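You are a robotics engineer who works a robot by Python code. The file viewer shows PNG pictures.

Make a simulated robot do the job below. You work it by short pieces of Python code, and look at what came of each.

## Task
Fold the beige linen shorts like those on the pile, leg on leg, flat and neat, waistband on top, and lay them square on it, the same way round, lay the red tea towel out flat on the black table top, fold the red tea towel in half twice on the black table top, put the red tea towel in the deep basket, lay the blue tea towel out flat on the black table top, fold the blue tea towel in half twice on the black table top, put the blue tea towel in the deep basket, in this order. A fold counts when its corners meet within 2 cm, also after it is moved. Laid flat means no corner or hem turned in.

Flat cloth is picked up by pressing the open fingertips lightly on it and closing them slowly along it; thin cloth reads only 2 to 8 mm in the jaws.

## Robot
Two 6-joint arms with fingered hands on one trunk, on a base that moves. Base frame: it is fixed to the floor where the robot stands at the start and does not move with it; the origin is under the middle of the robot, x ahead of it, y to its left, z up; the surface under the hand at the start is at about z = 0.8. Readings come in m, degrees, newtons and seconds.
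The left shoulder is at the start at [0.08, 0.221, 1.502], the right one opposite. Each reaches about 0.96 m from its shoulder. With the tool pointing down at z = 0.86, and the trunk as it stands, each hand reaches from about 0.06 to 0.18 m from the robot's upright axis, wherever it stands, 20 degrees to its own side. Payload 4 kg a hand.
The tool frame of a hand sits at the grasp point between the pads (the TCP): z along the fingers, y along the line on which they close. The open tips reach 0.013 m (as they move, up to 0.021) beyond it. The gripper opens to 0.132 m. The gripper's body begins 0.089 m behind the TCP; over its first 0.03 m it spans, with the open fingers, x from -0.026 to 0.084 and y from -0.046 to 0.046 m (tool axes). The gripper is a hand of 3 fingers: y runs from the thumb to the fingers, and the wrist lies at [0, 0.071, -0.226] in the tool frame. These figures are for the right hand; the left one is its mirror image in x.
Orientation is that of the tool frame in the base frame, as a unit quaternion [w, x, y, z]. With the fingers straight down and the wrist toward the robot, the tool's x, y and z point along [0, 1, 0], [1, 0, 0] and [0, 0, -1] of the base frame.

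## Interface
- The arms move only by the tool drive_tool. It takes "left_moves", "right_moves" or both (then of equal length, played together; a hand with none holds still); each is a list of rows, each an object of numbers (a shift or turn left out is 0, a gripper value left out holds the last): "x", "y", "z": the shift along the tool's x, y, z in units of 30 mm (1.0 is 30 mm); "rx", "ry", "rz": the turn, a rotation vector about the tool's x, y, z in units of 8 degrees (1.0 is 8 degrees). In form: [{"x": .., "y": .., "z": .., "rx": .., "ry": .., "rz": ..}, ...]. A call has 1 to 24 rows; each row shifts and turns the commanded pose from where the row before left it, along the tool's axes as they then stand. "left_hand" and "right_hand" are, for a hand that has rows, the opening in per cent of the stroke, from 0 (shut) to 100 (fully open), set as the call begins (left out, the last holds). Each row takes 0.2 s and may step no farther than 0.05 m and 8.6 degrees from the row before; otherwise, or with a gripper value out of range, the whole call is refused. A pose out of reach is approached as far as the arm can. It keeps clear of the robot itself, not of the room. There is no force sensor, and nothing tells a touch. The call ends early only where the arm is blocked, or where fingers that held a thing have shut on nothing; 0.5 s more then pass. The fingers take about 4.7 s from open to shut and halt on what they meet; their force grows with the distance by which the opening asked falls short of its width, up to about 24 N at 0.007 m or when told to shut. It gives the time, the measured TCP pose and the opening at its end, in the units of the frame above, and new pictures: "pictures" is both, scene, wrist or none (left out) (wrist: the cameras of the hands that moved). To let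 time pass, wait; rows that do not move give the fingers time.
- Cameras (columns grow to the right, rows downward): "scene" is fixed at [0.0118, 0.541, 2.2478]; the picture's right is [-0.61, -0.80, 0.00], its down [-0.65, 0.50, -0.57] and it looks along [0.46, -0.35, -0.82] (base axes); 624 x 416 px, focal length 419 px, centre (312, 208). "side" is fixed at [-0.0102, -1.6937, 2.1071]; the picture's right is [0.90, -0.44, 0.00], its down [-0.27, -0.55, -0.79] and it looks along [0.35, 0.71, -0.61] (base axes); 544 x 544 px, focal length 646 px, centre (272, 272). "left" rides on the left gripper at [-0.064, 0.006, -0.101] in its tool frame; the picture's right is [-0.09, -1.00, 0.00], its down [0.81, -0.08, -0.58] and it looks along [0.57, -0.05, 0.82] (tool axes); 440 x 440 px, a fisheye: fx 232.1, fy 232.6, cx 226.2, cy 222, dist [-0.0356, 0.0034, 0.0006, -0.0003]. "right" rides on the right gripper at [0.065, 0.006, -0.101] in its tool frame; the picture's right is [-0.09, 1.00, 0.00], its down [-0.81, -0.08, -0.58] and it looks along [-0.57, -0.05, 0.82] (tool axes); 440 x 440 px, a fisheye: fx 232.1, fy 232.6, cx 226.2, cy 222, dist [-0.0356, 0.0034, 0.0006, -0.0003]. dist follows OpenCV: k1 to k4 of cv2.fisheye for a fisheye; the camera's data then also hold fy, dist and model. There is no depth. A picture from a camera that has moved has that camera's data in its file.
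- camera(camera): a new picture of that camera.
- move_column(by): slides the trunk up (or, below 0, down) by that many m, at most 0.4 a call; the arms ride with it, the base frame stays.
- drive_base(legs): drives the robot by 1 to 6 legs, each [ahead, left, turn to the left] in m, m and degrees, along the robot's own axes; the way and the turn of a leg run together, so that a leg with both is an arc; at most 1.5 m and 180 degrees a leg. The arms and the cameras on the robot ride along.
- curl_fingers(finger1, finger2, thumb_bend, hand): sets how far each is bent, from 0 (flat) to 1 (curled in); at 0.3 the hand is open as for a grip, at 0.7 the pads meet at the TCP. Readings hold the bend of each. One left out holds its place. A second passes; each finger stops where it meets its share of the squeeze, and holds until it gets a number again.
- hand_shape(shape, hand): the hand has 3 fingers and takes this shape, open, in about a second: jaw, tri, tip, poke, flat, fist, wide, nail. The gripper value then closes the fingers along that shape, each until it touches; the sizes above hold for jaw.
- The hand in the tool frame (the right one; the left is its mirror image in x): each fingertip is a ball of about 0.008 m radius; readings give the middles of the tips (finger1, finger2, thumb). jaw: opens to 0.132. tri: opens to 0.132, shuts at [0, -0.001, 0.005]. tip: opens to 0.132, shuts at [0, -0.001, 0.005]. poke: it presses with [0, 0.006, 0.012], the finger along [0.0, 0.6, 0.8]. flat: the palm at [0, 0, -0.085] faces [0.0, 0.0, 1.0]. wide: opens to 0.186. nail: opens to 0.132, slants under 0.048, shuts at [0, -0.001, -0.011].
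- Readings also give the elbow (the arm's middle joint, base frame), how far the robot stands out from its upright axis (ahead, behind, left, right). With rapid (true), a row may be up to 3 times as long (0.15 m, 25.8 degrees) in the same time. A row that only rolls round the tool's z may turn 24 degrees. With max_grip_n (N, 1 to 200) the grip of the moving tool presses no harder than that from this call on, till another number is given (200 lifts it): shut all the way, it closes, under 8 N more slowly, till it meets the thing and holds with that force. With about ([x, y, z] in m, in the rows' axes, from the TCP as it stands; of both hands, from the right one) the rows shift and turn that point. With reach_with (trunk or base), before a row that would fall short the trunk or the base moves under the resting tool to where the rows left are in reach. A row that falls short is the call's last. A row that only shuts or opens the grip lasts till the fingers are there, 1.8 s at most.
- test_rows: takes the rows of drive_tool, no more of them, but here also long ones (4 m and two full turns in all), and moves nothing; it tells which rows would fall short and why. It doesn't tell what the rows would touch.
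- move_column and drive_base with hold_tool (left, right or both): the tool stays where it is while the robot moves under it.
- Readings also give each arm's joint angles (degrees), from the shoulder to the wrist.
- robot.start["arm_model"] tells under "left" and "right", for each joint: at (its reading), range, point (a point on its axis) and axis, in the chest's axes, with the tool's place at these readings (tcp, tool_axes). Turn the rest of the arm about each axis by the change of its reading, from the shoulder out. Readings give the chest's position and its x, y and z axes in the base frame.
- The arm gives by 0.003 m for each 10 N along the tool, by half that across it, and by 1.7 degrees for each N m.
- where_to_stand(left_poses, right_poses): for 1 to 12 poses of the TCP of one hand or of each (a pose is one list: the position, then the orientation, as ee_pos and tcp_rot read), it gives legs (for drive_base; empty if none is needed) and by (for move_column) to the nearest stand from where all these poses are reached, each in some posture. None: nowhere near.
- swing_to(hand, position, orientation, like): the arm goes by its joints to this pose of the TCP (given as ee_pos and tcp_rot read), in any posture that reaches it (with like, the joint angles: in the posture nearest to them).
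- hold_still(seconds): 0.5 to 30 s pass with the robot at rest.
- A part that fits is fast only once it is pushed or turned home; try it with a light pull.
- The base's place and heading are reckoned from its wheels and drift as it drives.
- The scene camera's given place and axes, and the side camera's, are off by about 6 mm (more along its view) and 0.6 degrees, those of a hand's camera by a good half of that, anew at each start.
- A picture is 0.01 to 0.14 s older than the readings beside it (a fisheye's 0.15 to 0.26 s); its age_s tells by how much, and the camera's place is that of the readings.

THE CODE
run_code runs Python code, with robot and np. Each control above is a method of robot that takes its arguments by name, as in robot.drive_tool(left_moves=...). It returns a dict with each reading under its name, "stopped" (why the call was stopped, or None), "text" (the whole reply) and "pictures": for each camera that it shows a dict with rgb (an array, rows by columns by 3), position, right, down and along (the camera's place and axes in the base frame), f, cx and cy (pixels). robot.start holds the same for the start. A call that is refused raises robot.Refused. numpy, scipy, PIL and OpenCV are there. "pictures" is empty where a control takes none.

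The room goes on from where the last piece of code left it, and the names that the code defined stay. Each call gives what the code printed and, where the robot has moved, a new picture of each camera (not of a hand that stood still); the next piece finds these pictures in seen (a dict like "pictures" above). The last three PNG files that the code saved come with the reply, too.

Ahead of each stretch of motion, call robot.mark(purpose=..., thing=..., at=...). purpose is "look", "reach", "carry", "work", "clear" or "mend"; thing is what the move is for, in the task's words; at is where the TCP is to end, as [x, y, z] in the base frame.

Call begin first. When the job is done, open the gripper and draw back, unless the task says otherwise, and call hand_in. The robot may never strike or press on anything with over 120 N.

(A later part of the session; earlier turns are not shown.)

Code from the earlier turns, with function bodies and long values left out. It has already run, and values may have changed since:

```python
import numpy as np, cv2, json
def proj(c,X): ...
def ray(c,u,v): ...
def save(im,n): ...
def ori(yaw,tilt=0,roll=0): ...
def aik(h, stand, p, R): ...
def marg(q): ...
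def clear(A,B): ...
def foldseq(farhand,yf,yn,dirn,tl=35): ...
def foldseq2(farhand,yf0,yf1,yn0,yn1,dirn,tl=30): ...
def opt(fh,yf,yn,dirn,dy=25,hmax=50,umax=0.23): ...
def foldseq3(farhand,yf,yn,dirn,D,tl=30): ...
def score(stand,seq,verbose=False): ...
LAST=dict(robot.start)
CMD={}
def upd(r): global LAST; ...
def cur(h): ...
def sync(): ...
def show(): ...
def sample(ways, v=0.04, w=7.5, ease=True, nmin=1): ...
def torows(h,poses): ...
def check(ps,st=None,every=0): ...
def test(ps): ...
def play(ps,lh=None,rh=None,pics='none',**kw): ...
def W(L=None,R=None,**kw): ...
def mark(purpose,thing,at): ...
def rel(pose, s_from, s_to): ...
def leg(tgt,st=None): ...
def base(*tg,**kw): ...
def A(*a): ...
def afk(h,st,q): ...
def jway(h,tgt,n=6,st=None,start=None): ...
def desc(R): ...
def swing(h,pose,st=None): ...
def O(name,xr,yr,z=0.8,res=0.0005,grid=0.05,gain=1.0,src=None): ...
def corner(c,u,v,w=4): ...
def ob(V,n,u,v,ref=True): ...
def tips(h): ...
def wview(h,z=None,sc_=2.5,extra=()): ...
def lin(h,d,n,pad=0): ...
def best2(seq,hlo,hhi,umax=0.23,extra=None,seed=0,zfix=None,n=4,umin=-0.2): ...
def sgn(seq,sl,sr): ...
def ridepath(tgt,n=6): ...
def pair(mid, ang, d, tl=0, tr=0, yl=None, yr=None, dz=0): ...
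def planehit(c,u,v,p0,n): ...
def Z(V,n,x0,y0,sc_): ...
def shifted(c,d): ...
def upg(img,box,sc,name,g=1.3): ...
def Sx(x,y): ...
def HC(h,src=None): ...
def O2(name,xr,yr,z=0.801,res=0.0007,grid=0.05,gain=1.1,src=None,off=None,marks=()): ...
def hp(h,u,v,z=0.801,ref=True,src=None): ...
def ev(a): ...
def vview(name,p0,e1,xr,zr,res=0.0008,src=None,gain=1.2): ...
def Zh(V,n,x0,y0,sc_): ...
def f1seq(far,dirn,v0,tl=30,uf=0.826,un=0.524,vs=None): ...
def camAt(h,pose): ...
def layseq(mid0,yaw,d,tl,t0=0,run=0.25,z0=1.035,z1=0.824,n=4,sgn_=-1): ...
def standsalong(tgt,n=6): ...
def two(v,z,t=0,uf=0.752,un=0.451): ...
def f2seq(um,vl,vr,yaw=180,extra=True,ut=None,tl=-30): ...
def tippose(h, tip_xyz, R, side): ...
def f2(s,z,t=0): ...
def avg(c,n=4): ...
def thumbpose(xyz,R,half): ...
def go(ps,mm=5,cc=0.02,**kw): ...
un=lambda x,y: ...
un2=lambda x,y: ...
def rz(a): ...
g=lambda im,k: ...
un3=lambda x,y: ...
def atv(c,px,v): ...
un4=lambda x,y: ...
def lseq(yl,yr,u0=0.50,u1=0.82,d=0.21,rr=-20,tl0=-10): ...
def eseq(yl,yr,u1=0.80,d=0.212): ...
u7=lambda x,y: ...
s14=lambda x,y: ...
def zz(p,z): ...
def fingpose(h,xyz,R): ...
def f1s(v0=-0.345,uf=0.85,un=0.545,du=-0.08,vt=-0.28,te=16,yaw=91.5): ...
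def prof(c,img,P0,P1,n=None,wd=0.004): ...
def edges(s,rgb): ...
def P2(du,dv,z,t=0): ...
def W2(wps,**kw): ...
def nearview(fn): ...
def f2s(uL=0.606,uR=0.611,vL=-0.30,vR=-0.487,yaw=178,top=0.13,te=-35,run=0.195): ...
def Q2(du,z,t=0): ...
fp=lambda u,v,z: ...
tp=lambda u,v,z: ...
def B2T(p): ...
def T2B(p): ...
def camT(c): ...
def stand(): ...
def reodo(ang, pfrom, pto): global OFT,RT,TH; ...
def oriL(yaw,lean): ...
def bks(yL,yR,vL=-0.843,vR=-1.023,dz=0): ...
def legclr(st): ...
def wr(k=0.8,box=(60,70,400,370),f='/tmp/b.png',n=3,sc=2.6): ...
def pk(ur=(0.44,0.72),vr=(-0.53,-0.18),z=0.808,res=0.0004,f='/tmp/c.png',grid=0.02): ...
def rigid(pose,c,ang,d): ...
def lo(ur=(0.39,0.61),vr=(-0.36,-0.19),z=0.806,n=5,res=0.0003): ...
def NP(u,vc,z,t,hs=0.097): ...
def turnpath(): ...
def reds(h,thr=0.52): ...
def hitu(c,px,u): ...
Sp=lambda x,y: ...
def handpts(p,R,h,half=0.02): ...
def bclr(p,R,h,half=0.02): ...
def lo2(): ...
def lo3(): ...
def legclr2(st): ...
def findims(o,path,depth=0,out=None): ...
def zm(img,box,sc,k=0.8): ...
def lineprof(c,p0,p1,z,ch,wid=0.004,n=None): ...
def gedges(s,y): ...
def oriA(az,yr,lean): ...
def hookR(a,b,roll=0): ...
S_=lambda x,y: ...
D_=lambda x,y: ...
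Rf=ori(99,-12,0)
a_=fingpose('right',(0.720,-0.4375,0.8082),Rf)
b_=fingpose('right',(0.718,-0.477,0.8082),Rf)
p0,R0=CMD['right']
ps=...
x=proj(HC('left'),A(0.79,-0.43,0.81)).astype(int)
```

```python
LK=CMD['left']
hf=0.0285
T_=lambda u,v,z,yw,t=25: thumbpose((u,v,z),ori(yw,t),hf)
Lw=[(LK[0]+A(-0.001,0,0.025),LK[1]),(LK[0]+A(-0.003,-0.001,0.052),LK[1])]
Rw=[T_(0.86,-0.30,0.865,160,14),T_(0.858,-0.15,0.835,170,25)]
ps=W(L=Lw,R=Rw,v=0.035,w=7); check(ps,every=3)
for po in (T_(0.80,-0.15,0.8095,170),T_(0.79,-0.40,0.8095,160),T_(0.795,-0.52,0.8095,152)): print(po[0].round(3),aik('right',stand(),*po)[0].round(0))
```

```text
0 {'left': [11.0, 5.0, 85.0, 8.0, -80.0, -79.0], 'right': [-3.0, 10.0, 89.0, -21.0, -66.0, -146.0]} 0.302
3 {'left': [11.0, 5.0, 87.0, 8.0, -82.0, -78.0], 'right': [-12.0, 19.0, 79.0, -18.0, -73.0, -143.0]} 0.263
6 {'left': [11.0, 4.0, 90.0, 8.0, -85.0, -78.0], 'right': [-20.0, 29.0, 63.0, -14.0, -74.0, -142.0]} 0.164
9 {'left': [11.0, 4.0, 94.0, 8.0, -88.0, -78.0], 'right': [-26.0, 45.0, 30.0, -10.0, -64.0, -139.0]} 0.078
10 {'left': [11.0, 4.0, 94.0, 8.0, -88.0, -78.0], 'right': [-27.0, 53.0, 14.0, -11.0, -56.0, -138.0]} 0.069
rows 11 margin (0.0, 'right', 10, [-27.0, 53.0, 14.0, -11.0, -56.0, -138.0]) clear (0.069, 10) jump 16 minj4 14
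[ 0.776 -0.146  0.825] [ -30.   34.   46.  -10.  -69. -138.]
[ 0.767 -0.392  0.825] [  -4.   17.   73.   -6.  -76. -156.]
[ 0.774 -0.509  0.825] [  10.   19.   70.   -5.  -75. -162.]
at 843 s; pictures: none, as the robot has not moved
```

```python
Lw=[(LK[0]+A(-0.002,0,0.035),LK[1]),(LK[0]+A(-0.005,-0.002,0.066),LK[1])]
Rw=[T_(0.855,-0.32,0.86,160,10),T_(0.852,-0.19,0.828,170,17)]
ps=W(L=Lw,R=Rw,v=0.035,w=7)
mark('reach',"blue tea towel's far hem",Rw[-1][0])
go(ps,rh=30); show()
avg('right',6); avg('left',6); avg('side',6)
wr(box=(0,0,440,400),sc=1.9,k=0.7)
save(zm(seen['side']['rgb'],(200,180,340,300),8,0.7),'/tmp/c.png')
```

```text
rows 10 margin (24.2, 'left', 9, [11.0, 4.0, 97.0, 8.0, -91.0, -77.0]) clear (0.107, 9) jump 7 minj4 50
t 846.3 stand [0.225, -0.213, -0.2, 1.442]
left [0.7842, -0.0208, 0.9003] (-66.7, 49.8, 5.0) cmd-meas [0.8, -0.2, -0.3] w 0.0 bend [0.71, 0.71, 0.7] q [11.3, 4.2, 0.0, 96.9, 7.7, -91.4, -77.5]
right [0.8254, -0.1859, 0.8407] (169.9, 17.0, -0.1) cmd-meas [0.9, 0.4, -0.5] w 0.0403 bend [0.58, 0.58, 0.58] q [-26.0, 33.2, 0.0, 51.4, -14.4, -66.1, -140.2]
at 846 s; pictures: scene, right, left, side, b.png, c.png
```

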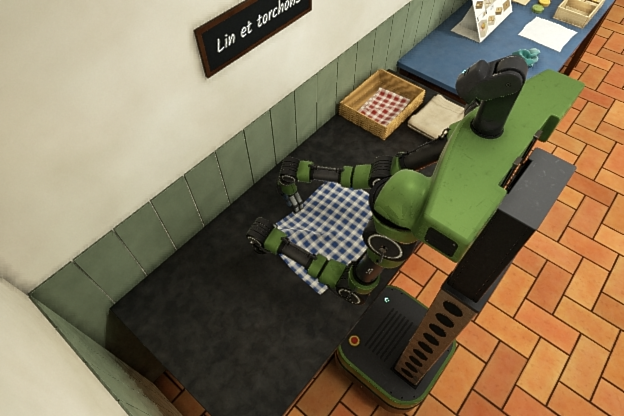

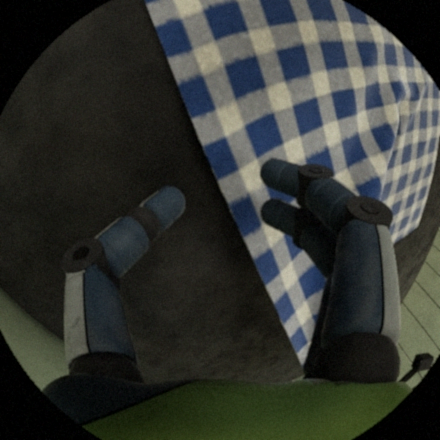

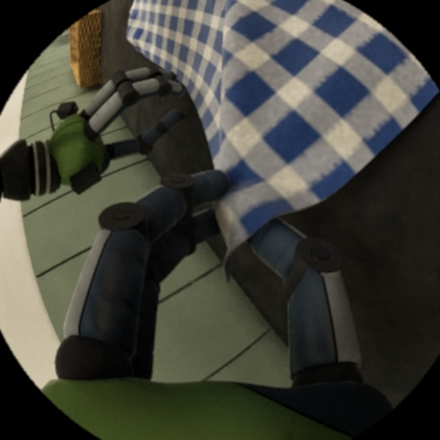

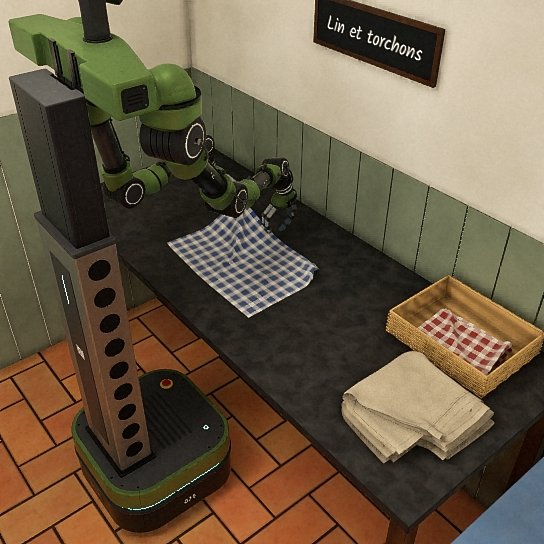

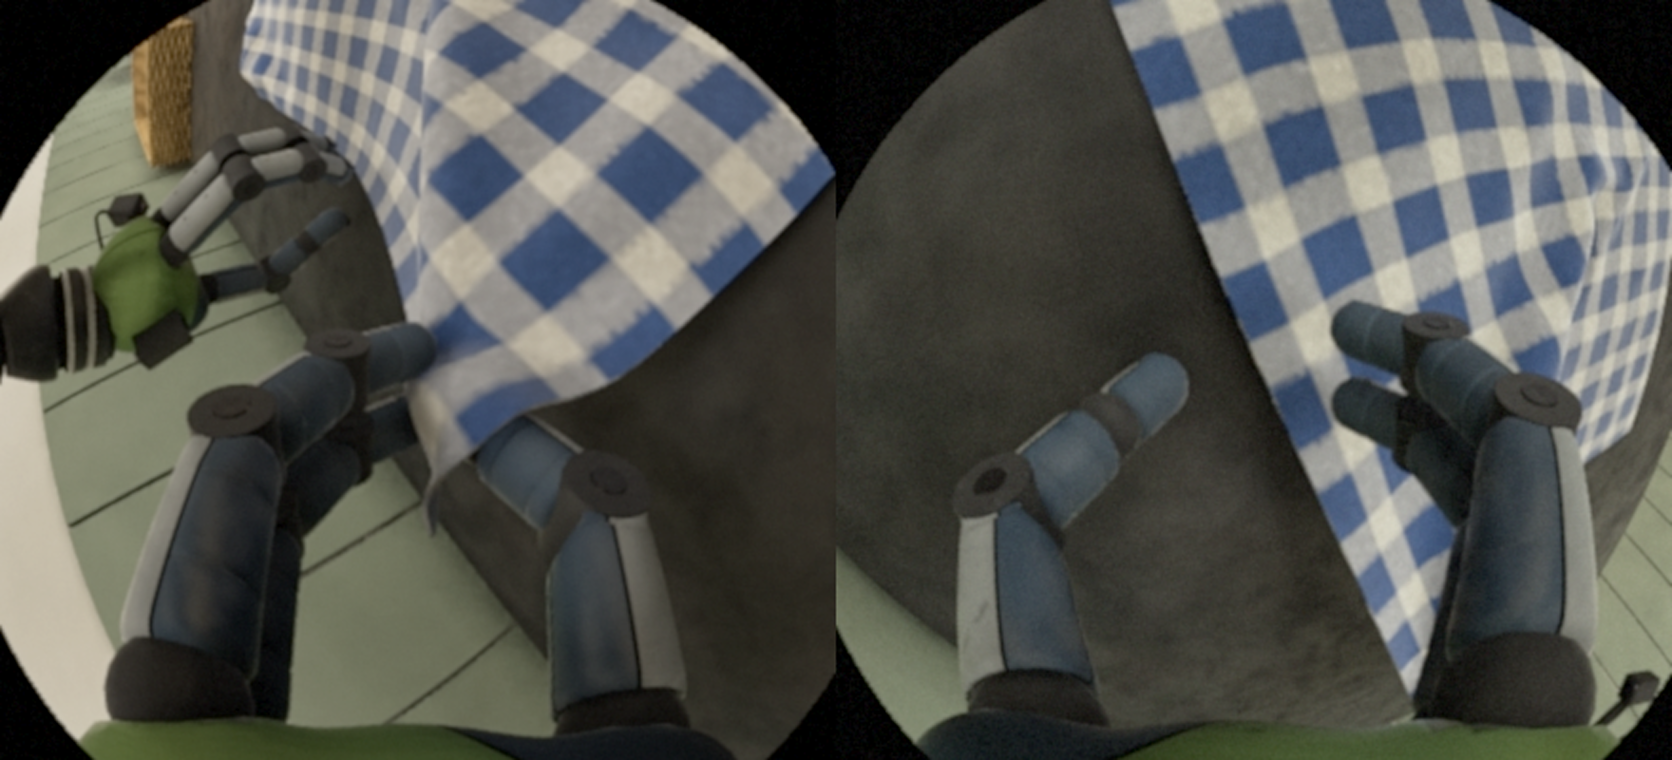

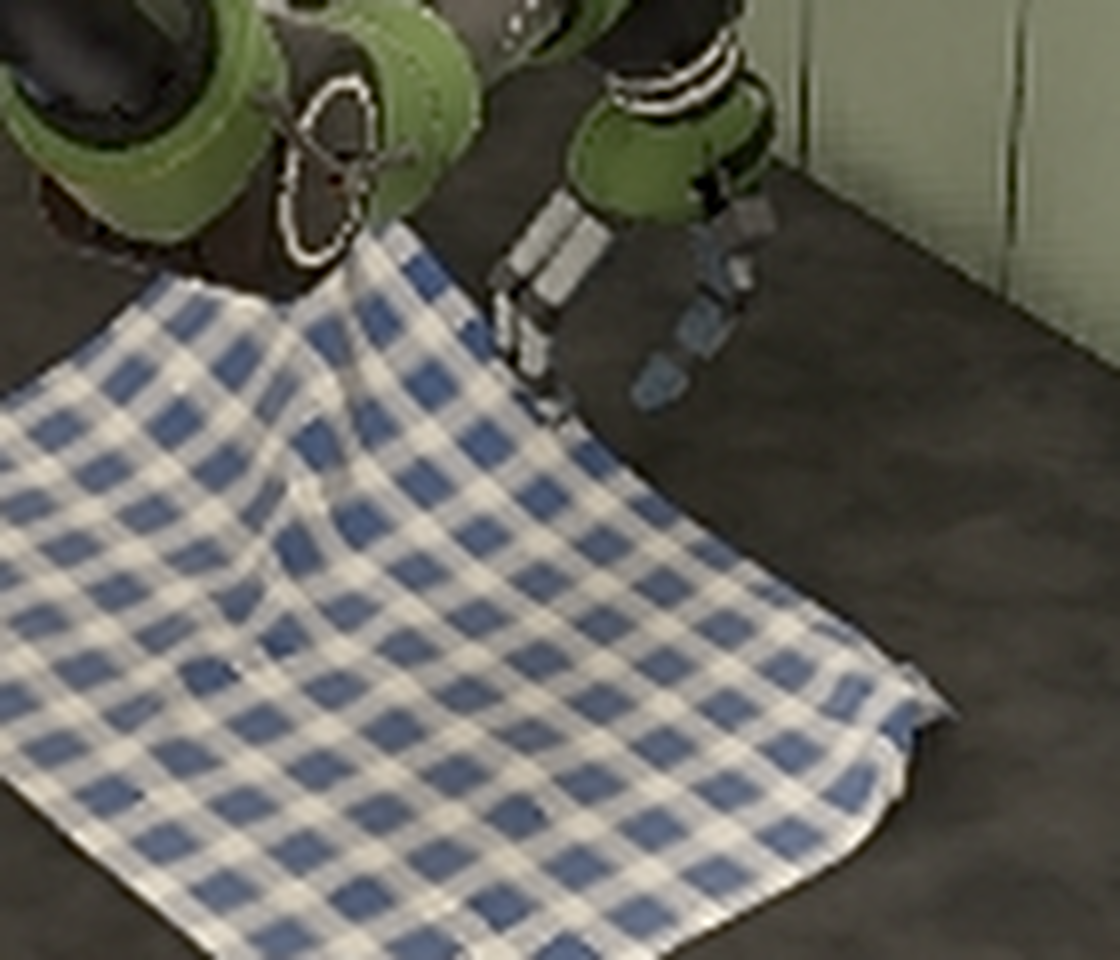

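```python
cL=HC('left'); cR=HC('right')
er=[((1112-836)/1.9,2/1.9),((1197-836)/1.9,225/1.9),((1260-836)/1.9,370/1.9),((1330-836)/1.9,530/1.9),((1412-836)/1.9,700/1.9)]
ds=np.array([ray(cR,*e) for e in er])
for pl in [(262,100),(300,128),(355,178),(370,205),(380,235),(390,258),(400,282),(405,310)]:
    d=ray(cL,pl[0]/1.9,pl[1]/1.9); best=None
    for i in range(len(ds)-1):
        n_=np.cross(ds[i],ds[i+1]); t=((cR['position']-cL['position'])@n_)/(d@n_); X=cL['position']+t*d
        w_=X-cR['position']; w_/=np.linalg.norm(w_)
        if np.cross(ds[i],w_)@n_>=0 and np.cross(w_,ds[i+1])@n_>=0: best=X
    print(pl,None if best is None else best.round(3))
print(np.round(tips('right'),3))
```

```text
(262, 100) None
(300, 128) [ 0.826 -0.295  0.806]
(355, 178) [ 0.822 -0.191  0.815]
(370, 205) [ 0.82  -0.155  0.826]
(380, 235) [ 0.818 -0.125  0.839]
(390, 258) [ 0.817 -0.106  0.847]
(400, 282) [ 0.815 -0.088  0.854]
(405, 310) [ 0.814 -0.071  0.863]
[[ 0.795 -0.192  0.843]
 [ 0.801 -0.169  0.844]
 [ 0.851 -0.191  0.828]]
at 846 s; pictures: none, as the robot has not moved
```

```python
upd(robot.curl_fingers(finger1=0.28,finger2=0.28,hand='right')); print(LAST['right_fingertips'])
hf=-LAST['right_fingertips'][2][1]
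Rw=[T_(0.838,-0.168,0.8125,170,18),T_(0.815,-0.163,0.8102,170,21),T_(0.797,-0.168,0.8102,170,23)]
ps=W(R=Rw,v=0.016,w=5)
mark('work',"lay the blue tea towel out flat: run the thumb under the hem",A(0.78,-0.51,0.825))
go(ps); show(); print(np.round(tips('right'),3))
avg('right',6); avg('left',6)
wr(box=(0,0,440,400),sc=1.9,k=0.7)
```

```text
[[0.0121, 0.0556, 0.0059], [-0.012, 0.0551, 0.0057], [0.0002, -0.0289, 0.0041]]
rows 7 margin (32.0, 'right', 2, [-28.0, 34.0, 46.0, -15.0, -64.0, -137.0]) clear (0.076, 4) jump 2 minj4 46
t 849.7 stand [0.225, -0.213, -0.2, 1.442]
left [0.7842, -0.0208, 0.9002] (-66.7, 49.8, 5.0) cmd-meas [0.8, -0.2, -0.2] w 0.0 bend [0.71, 0.71, 0.7] q [11.3, 4.2, 0.0, 96.9, 7.7, -91.4, -77.5]
right [0.7713, -0.1639, 0.8255] (169.8, 22.8, -0.1) cmd-meas [1.0, 0.2, -0.3] w 0.0882 bend [0.3, 0.33, 0.58] q [-29.1, 29.6, 0.0, 54.6, -11.3, -70.8, -138.4]
[[ 0.701 -0.164  0.85 ]
 [ 0.709 -0.141  0.847]
 [ 0.796 -0.168  0.811]]
at 850 s; pictures: scene, right, side, b.png
```

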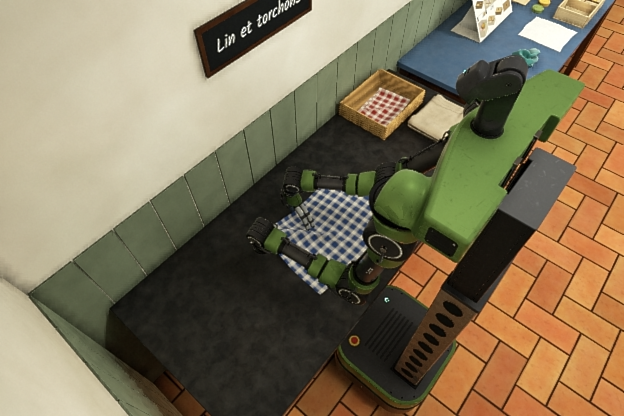

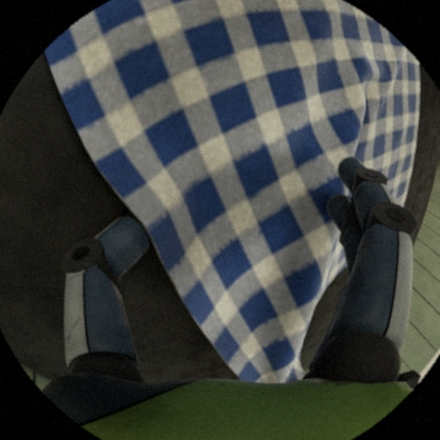

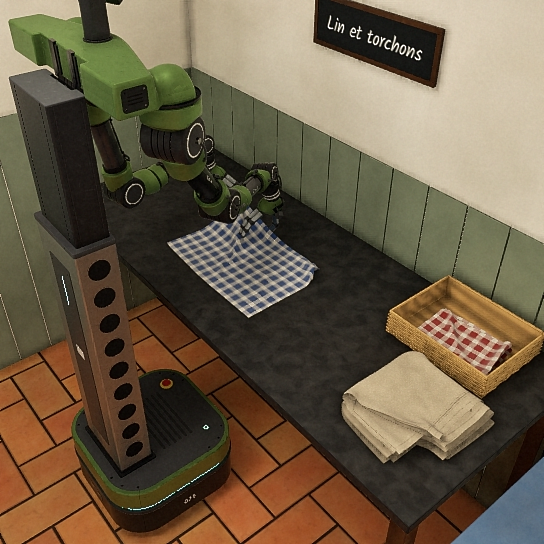

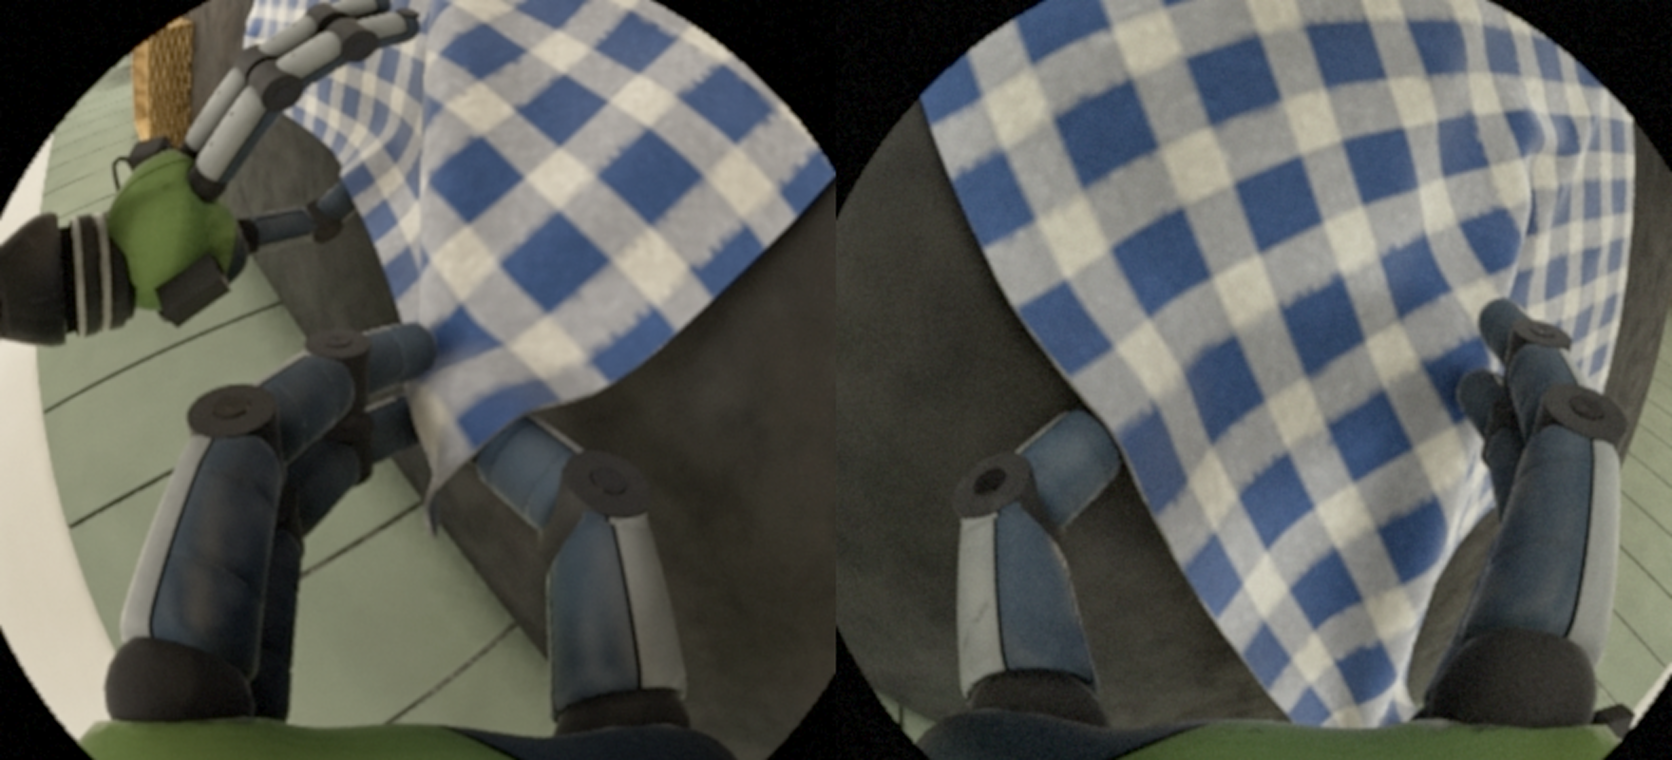

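```python
Lw=[(LK[0]+A(-0.004,-0.001,0.05),LK[1]),(LK[0]+A(0.001,0.001,0.002),LK[1])]
Rw=[T_(0.794,-0.27,0.8100,166,24),T_(0.789,-0.375,0.8098,161,25)]
ps=W(L=Lw,R=Rw,v=0.02,w=5)
go(ps); show(); print(np.round(tips('right'),3))
avg('right',6); avg('left',6); avg('side',6)
wr(box=(0,0,440,400),sc=1.9,k=0.7)
save(zm(seen['side']['rgb'],(230,200,350,320),8,0.7),'/tmp/c.png')
```

```text
rows 12 margin (18.4, 'right', 11, [-7.0, 17.0, 73.0, -6.0, -77.0, -154.0]) clear (0.089, 0) jump 3 minj4 55
t 852.6 stand [0.225, -0.213, -0.2, 1.442]
left [0.7904, -0.0185, 0.8367] (-66.7, 49.8, 5.0) cmd-meas [0.6, 0.5, -0.7] w 0.0 bend [0.71, 0.71, 0.7] q [11.5, 5.4, 0.0, 84.9, 7.9, -80.7, -79.3]
right [0.7639, -0.368, 0.8263] (161.0, 25.2, -0.3) cmd-meas [1.9, 0.9, -0.7] w 0.0904 bend [0.28, 0.28, 0.58] q [-6.9, 17.3, 0.0, 73.5, -6.3, -77.2, -153.6]
[[ 0.693 -0.357  0.855]
 [ 0.701 -0.333  0.856]
 [ 0.787 -0.376  0.81 ]]
at 853 s; pictures: scene, right, left, side, b.png, c.png
```

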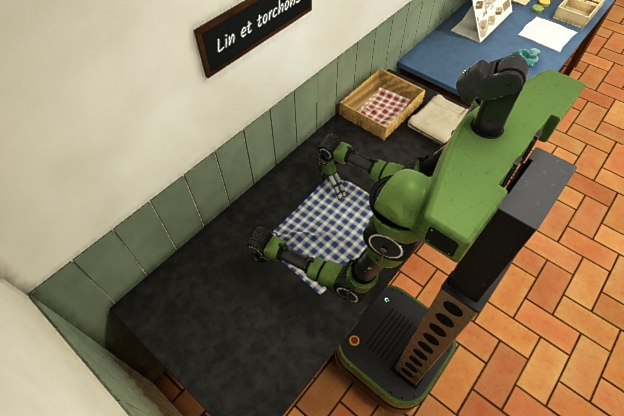

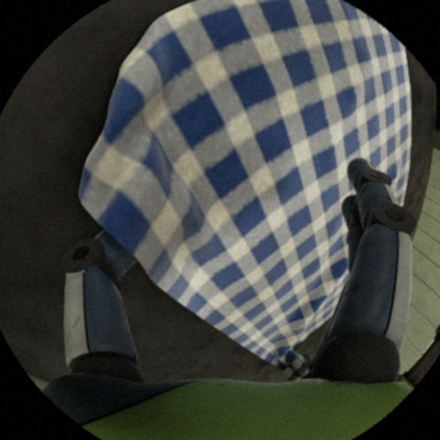

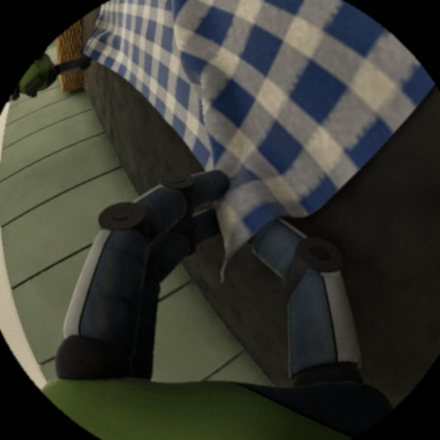

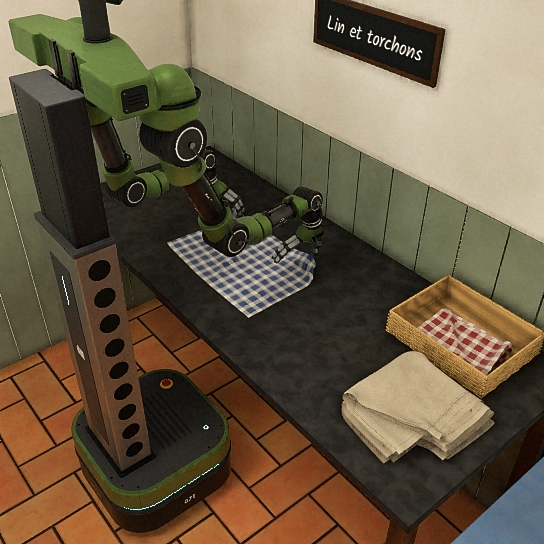

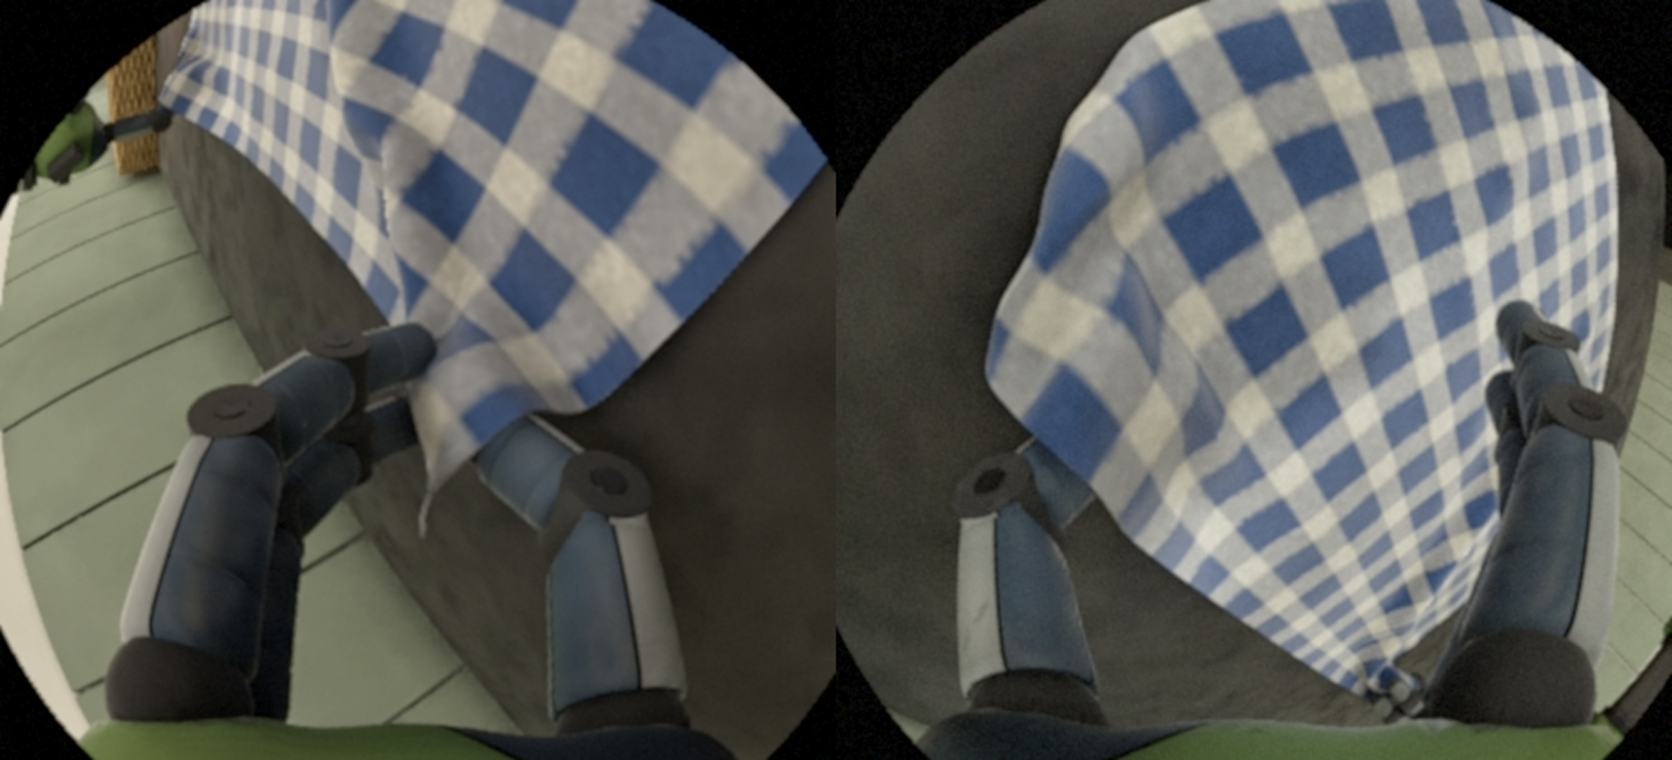

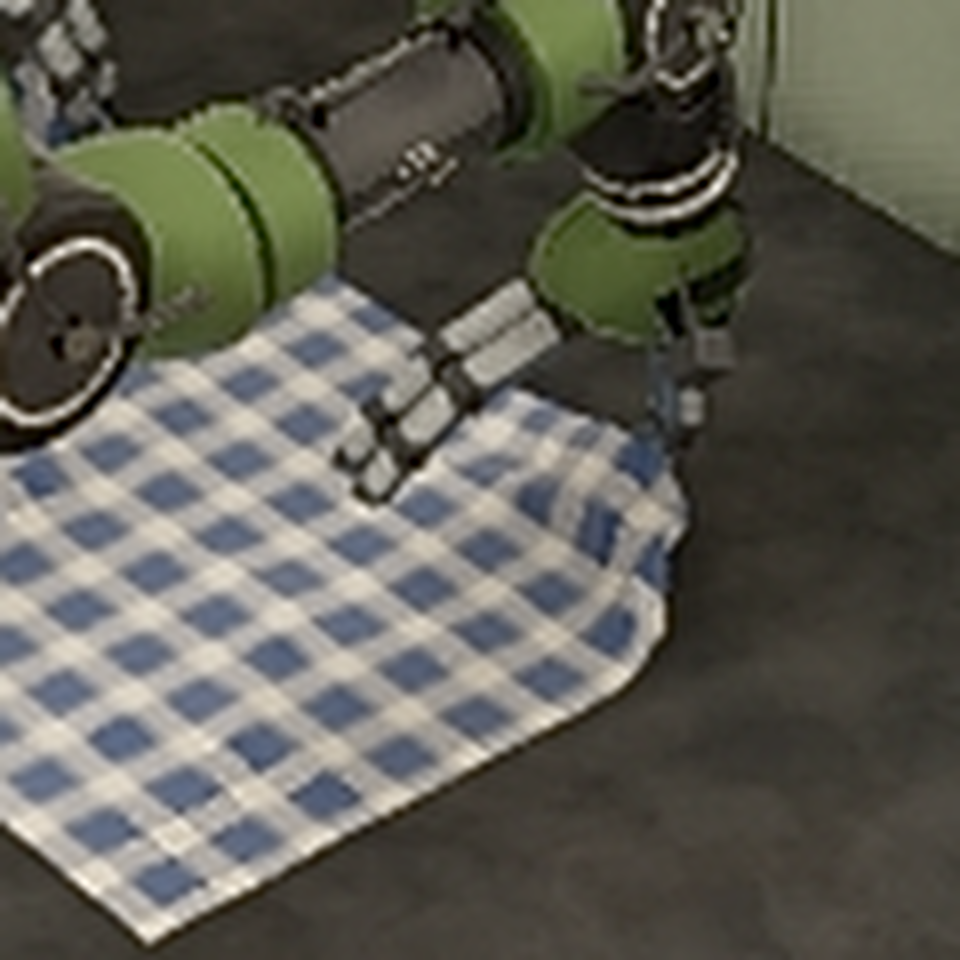

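```python
Rw=[T_(0.786,-0.44,0.8096,158,25),T_(0.793,-0.515,0.8096,153,25)]
go(W(R=Rw,v=0.012,w=5)); show(); print(np.round(tips('right'),3))
avg('right',6); avg('left',6); avg('side',8)
save(zm(seen['right']['rgb'],(60,60,440,400),2.8,0.7),'/tmp/b.png')
save(zm(seen['side']['rgb'],(260,220,360,320),9,0.7),'/tmp/c.png')
save(O2('right',(0.70,0.86),(-0.53,-0.37),z=0.803,res=0.0002,grid=0.02,gain=1.5,marks=tips('right')),'/tmp/a.png')
```

```text
rows 13 margin (9.9, 'right', 12, [9.0, 19.0, 71.0, -4.0, -75.0, -162.0]) clear (0.286, 0) jump 1 minj4 71
t 855.8 stand [0.225, -0.213, -0.2, 1.442]
left [0.7904, -0.0187, 0.8366] (-66.7, 49.7, 5.0) cmd-meas [0.6, 0.7, -0.6] w 0.0 bend [0.71, 0.71, 0.7] q [11.5, 5.4, 0.0, 84.9, 7.8, -80.7, -79.2]
right [0.7699, -0.5046, 0.8259] (152.9, 25.1, -0.2) cmd-meas [1.3, 0.7, -0.5] w 0.0901 bend [0.28, 0.28, 0.58] q [9.4, 18.5, 0.0, 71.6, -4.4, -75.7, -161.9]
[[ 0.702 -0.484  0.854]
 [ 0.712 -0.461  0.855]
 [ 0.791 -0.515  0.811]]
at 856 s; pictures: scene, right, side, b.png, c.png, a.png
```

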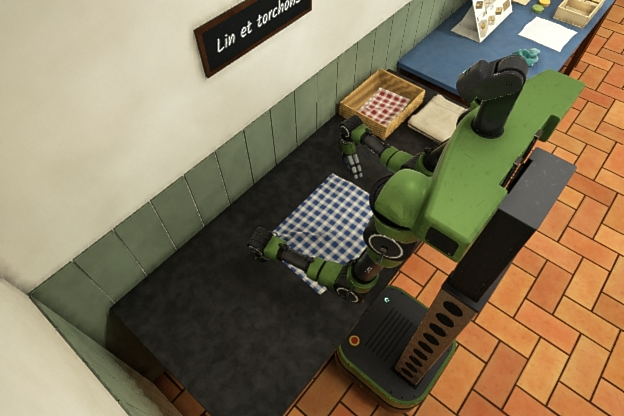

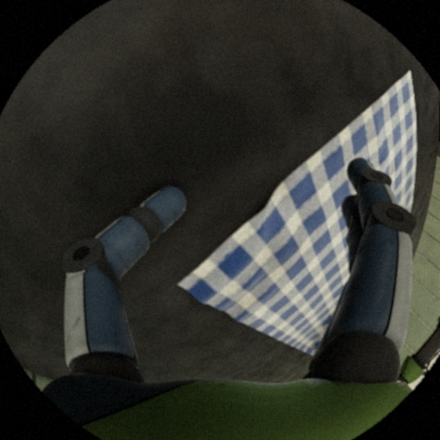

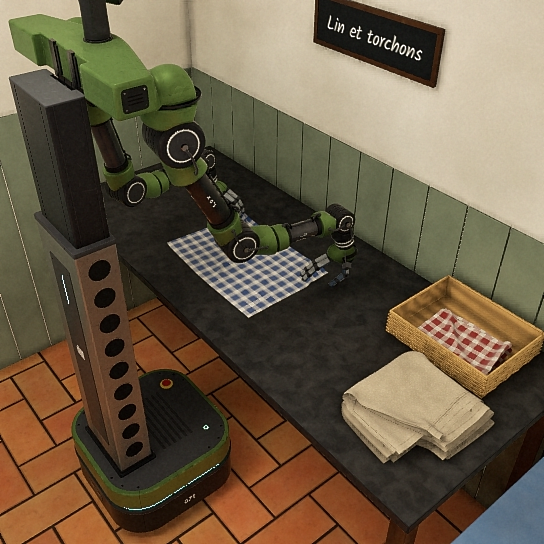

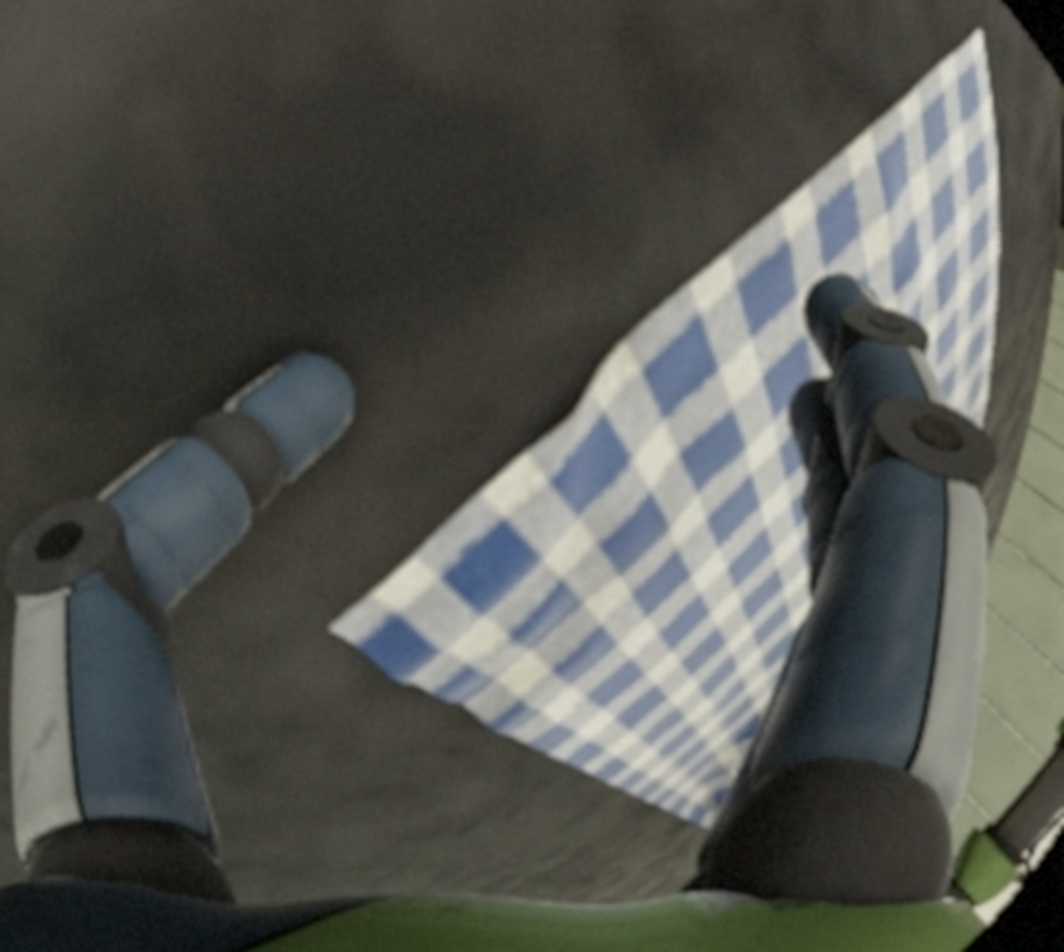

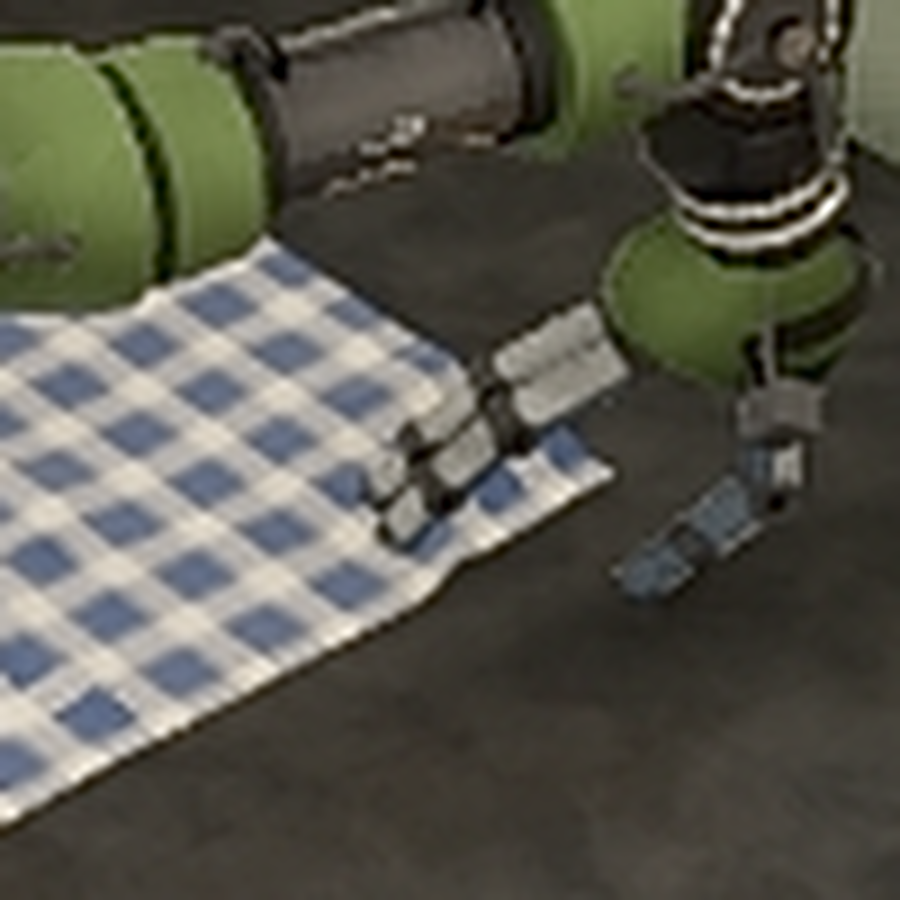

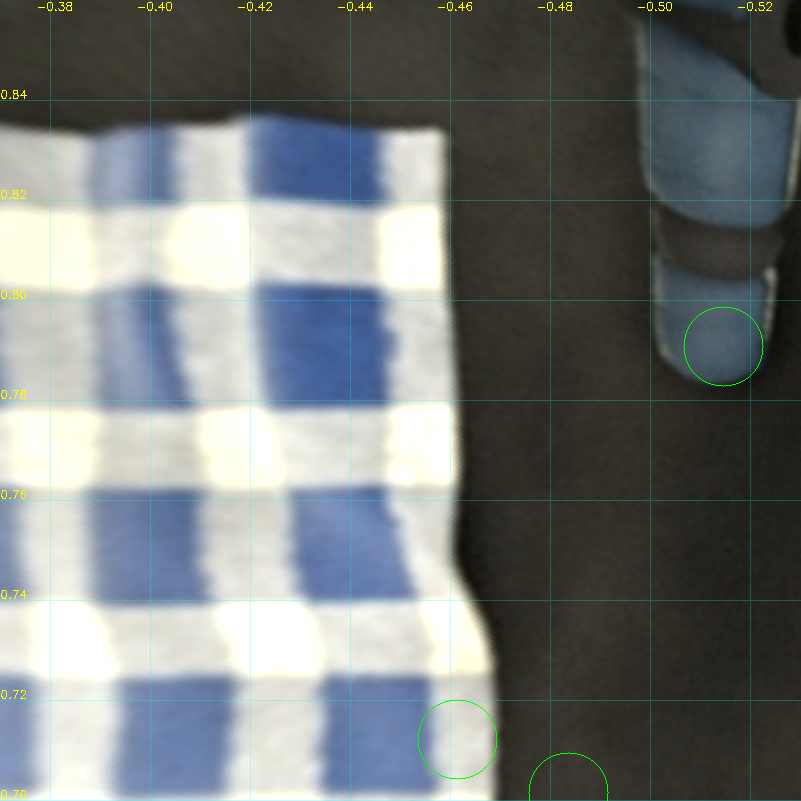

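```python
avg('scene',8); avg('side',8)
save(np.hstack([O2('scene',(0.42,0.90),(-0.53,0.1),res=0.0007),O2('side',(0.42,0.90),(-0.53,0.1),res=0.0007)]),'/tmp/a.png')
save(O2('left',(0.55,0.86),(-0.35,0.08),z=0.802,res=0.0004,grid=0.02,gain=1.2),'/tmp/b.png')
```

```text
at 856 s; pictures: a.png, b.png
```

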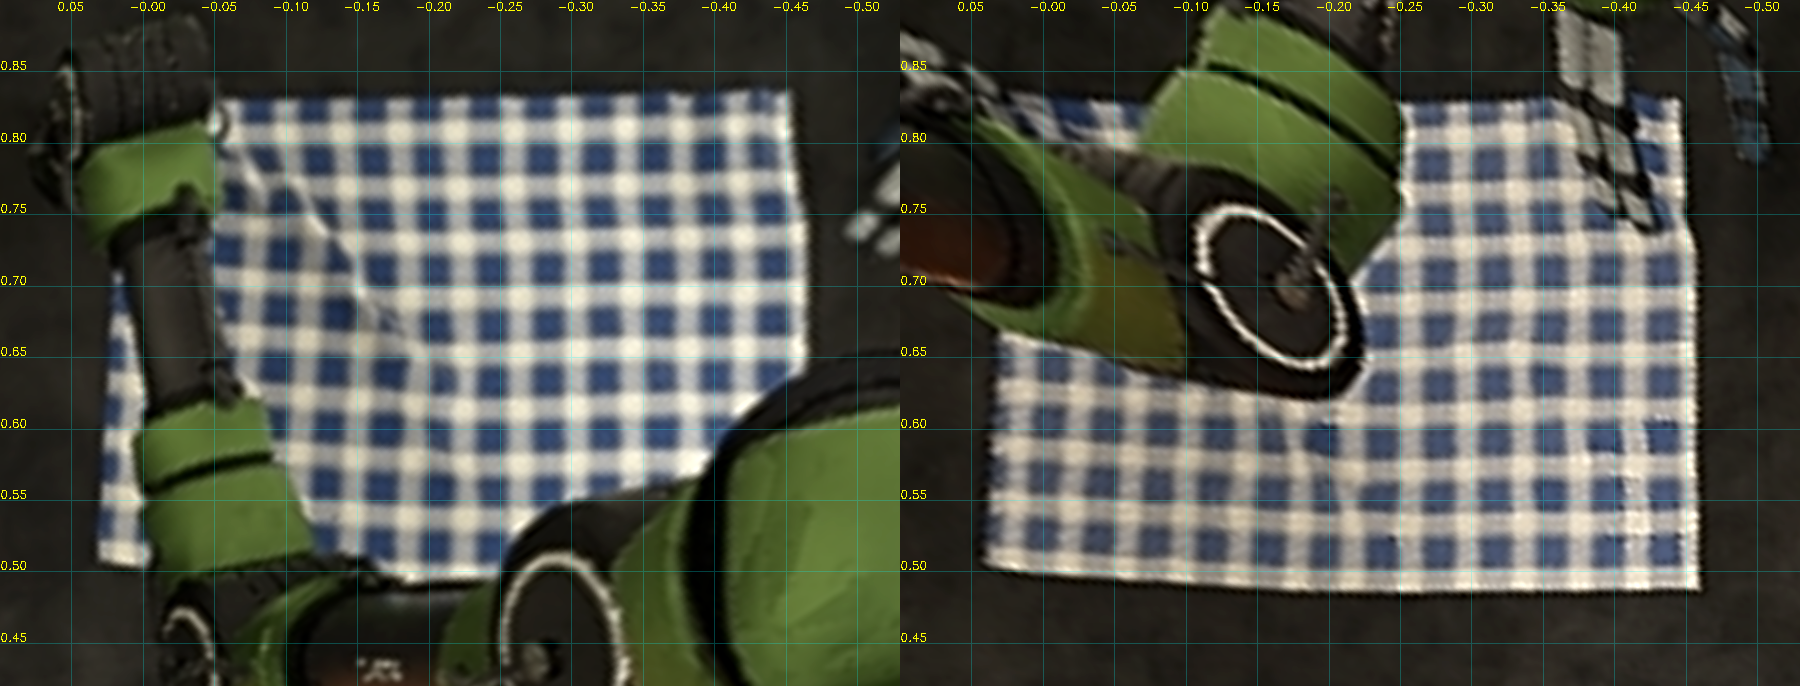

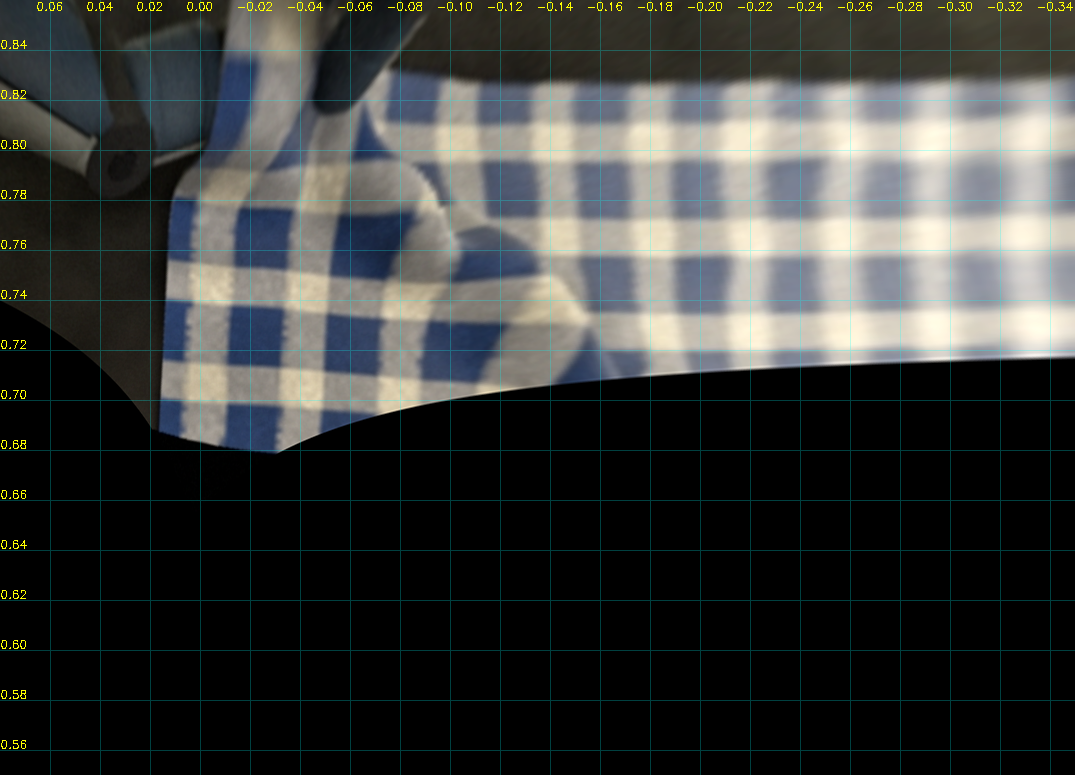

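```python
mark('work',"lay the blue tea towel out flat: stretch it smooth",A(0.80,-0.455,0.824))
Rw=[T_(0.803,-0.495,0.826,153,23),T_(0.816,-0.455,0.826,154,20),T_(0.8185,-0.4505,0.8076,154,20)]
go(W(R=Rw,v=0.014,w=5)); print(np.round(tips('right'),4)); show()
LK2=(LK[0]+A(0.034,0.014,-0.001),LK[1])
go(W(L=[LK2],R=[T_(0.8195,-0.465,0.8076,154,20)],v=0.006)); upd(robot.hold_still(seconds=1.5)); show()
avg('scene',6); avg('side',6); avg('left',5); avg('right',5)
save(np.hstack([O2('scene',(0.42,0.90),(-0.53,0.1),res=0.0007),O2('side',(0.42,0.90),(-0.53,0.1),res=0.0007)]),'/tmp/a.png')
wr(box=(0,0,440,400),sc=1.9,k=0.7)
```

```text
rows 8 margin (10.4, 'right', 0, [9.0, 18.0, 72.0, -5.0, -76.0, -162.0]) clear (0.302, 0) jump 2 minj4 71
[[ 0.7236 -0.4196  0.8457]
 [ 0.7338 -0.3973  0.8464]
 [ 0.8164 -0.4511  0.8106]]
t 857.8 stand [0.225, -0.213, -0.2, 1.442]
left [0.7903, -0.0187, 0.8368] (-66.7, 49.7, 5.0) cmd-meas [0.7, 0.7, -0.8] w 0.0 bend [0.71, 0.71, 0.7] q [11.5, 5.4, 0.0, 84.9, 7.8, -80.7, -79.2]
right [0.7942, -0.4407, 0.8237] (153.8, 20.0, 0.1) cmd-meas [1.1, 1.5, -2.5] w 0.0893 bend [0.28, 0.28, 0.58] q [0.8, 18.5, 0.0, 71.5, -8.9, -71.9, -153.4]
rows 8 margin (16.7, 'right', 7, [3.0, 19.0, 70.0, -8.0, -71.0, -155.0]) clear (0.302, 0) jump 1 minj4 70
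t 861.1 stand [0.225, -0.213, -0.2, 1.442]
left [0.8235, -0.0056, 0.8334] (-66.7, 49.8, 5.0) cmd-meas [0.5, 0.6, -0.4] w 0.0 bend [0.71, 0.71, 0.7] q [12.3, 11.2, 0.0, 77.0, 8.1, -78.7, -80.4]
right [0.7955, -0.4537, 0.8227] (153.9, 19.9, -0.1) cmd-meas [0.9, 0.0, -1.5] w 0.0878 bend [0.28, 0.28, 0.59] q [2.4, 18.7, 0.0, 71.2, -8.1, -71.3, -155.1]
at 861 s; pictures: scene, right, left, side, a.png, b.png
```

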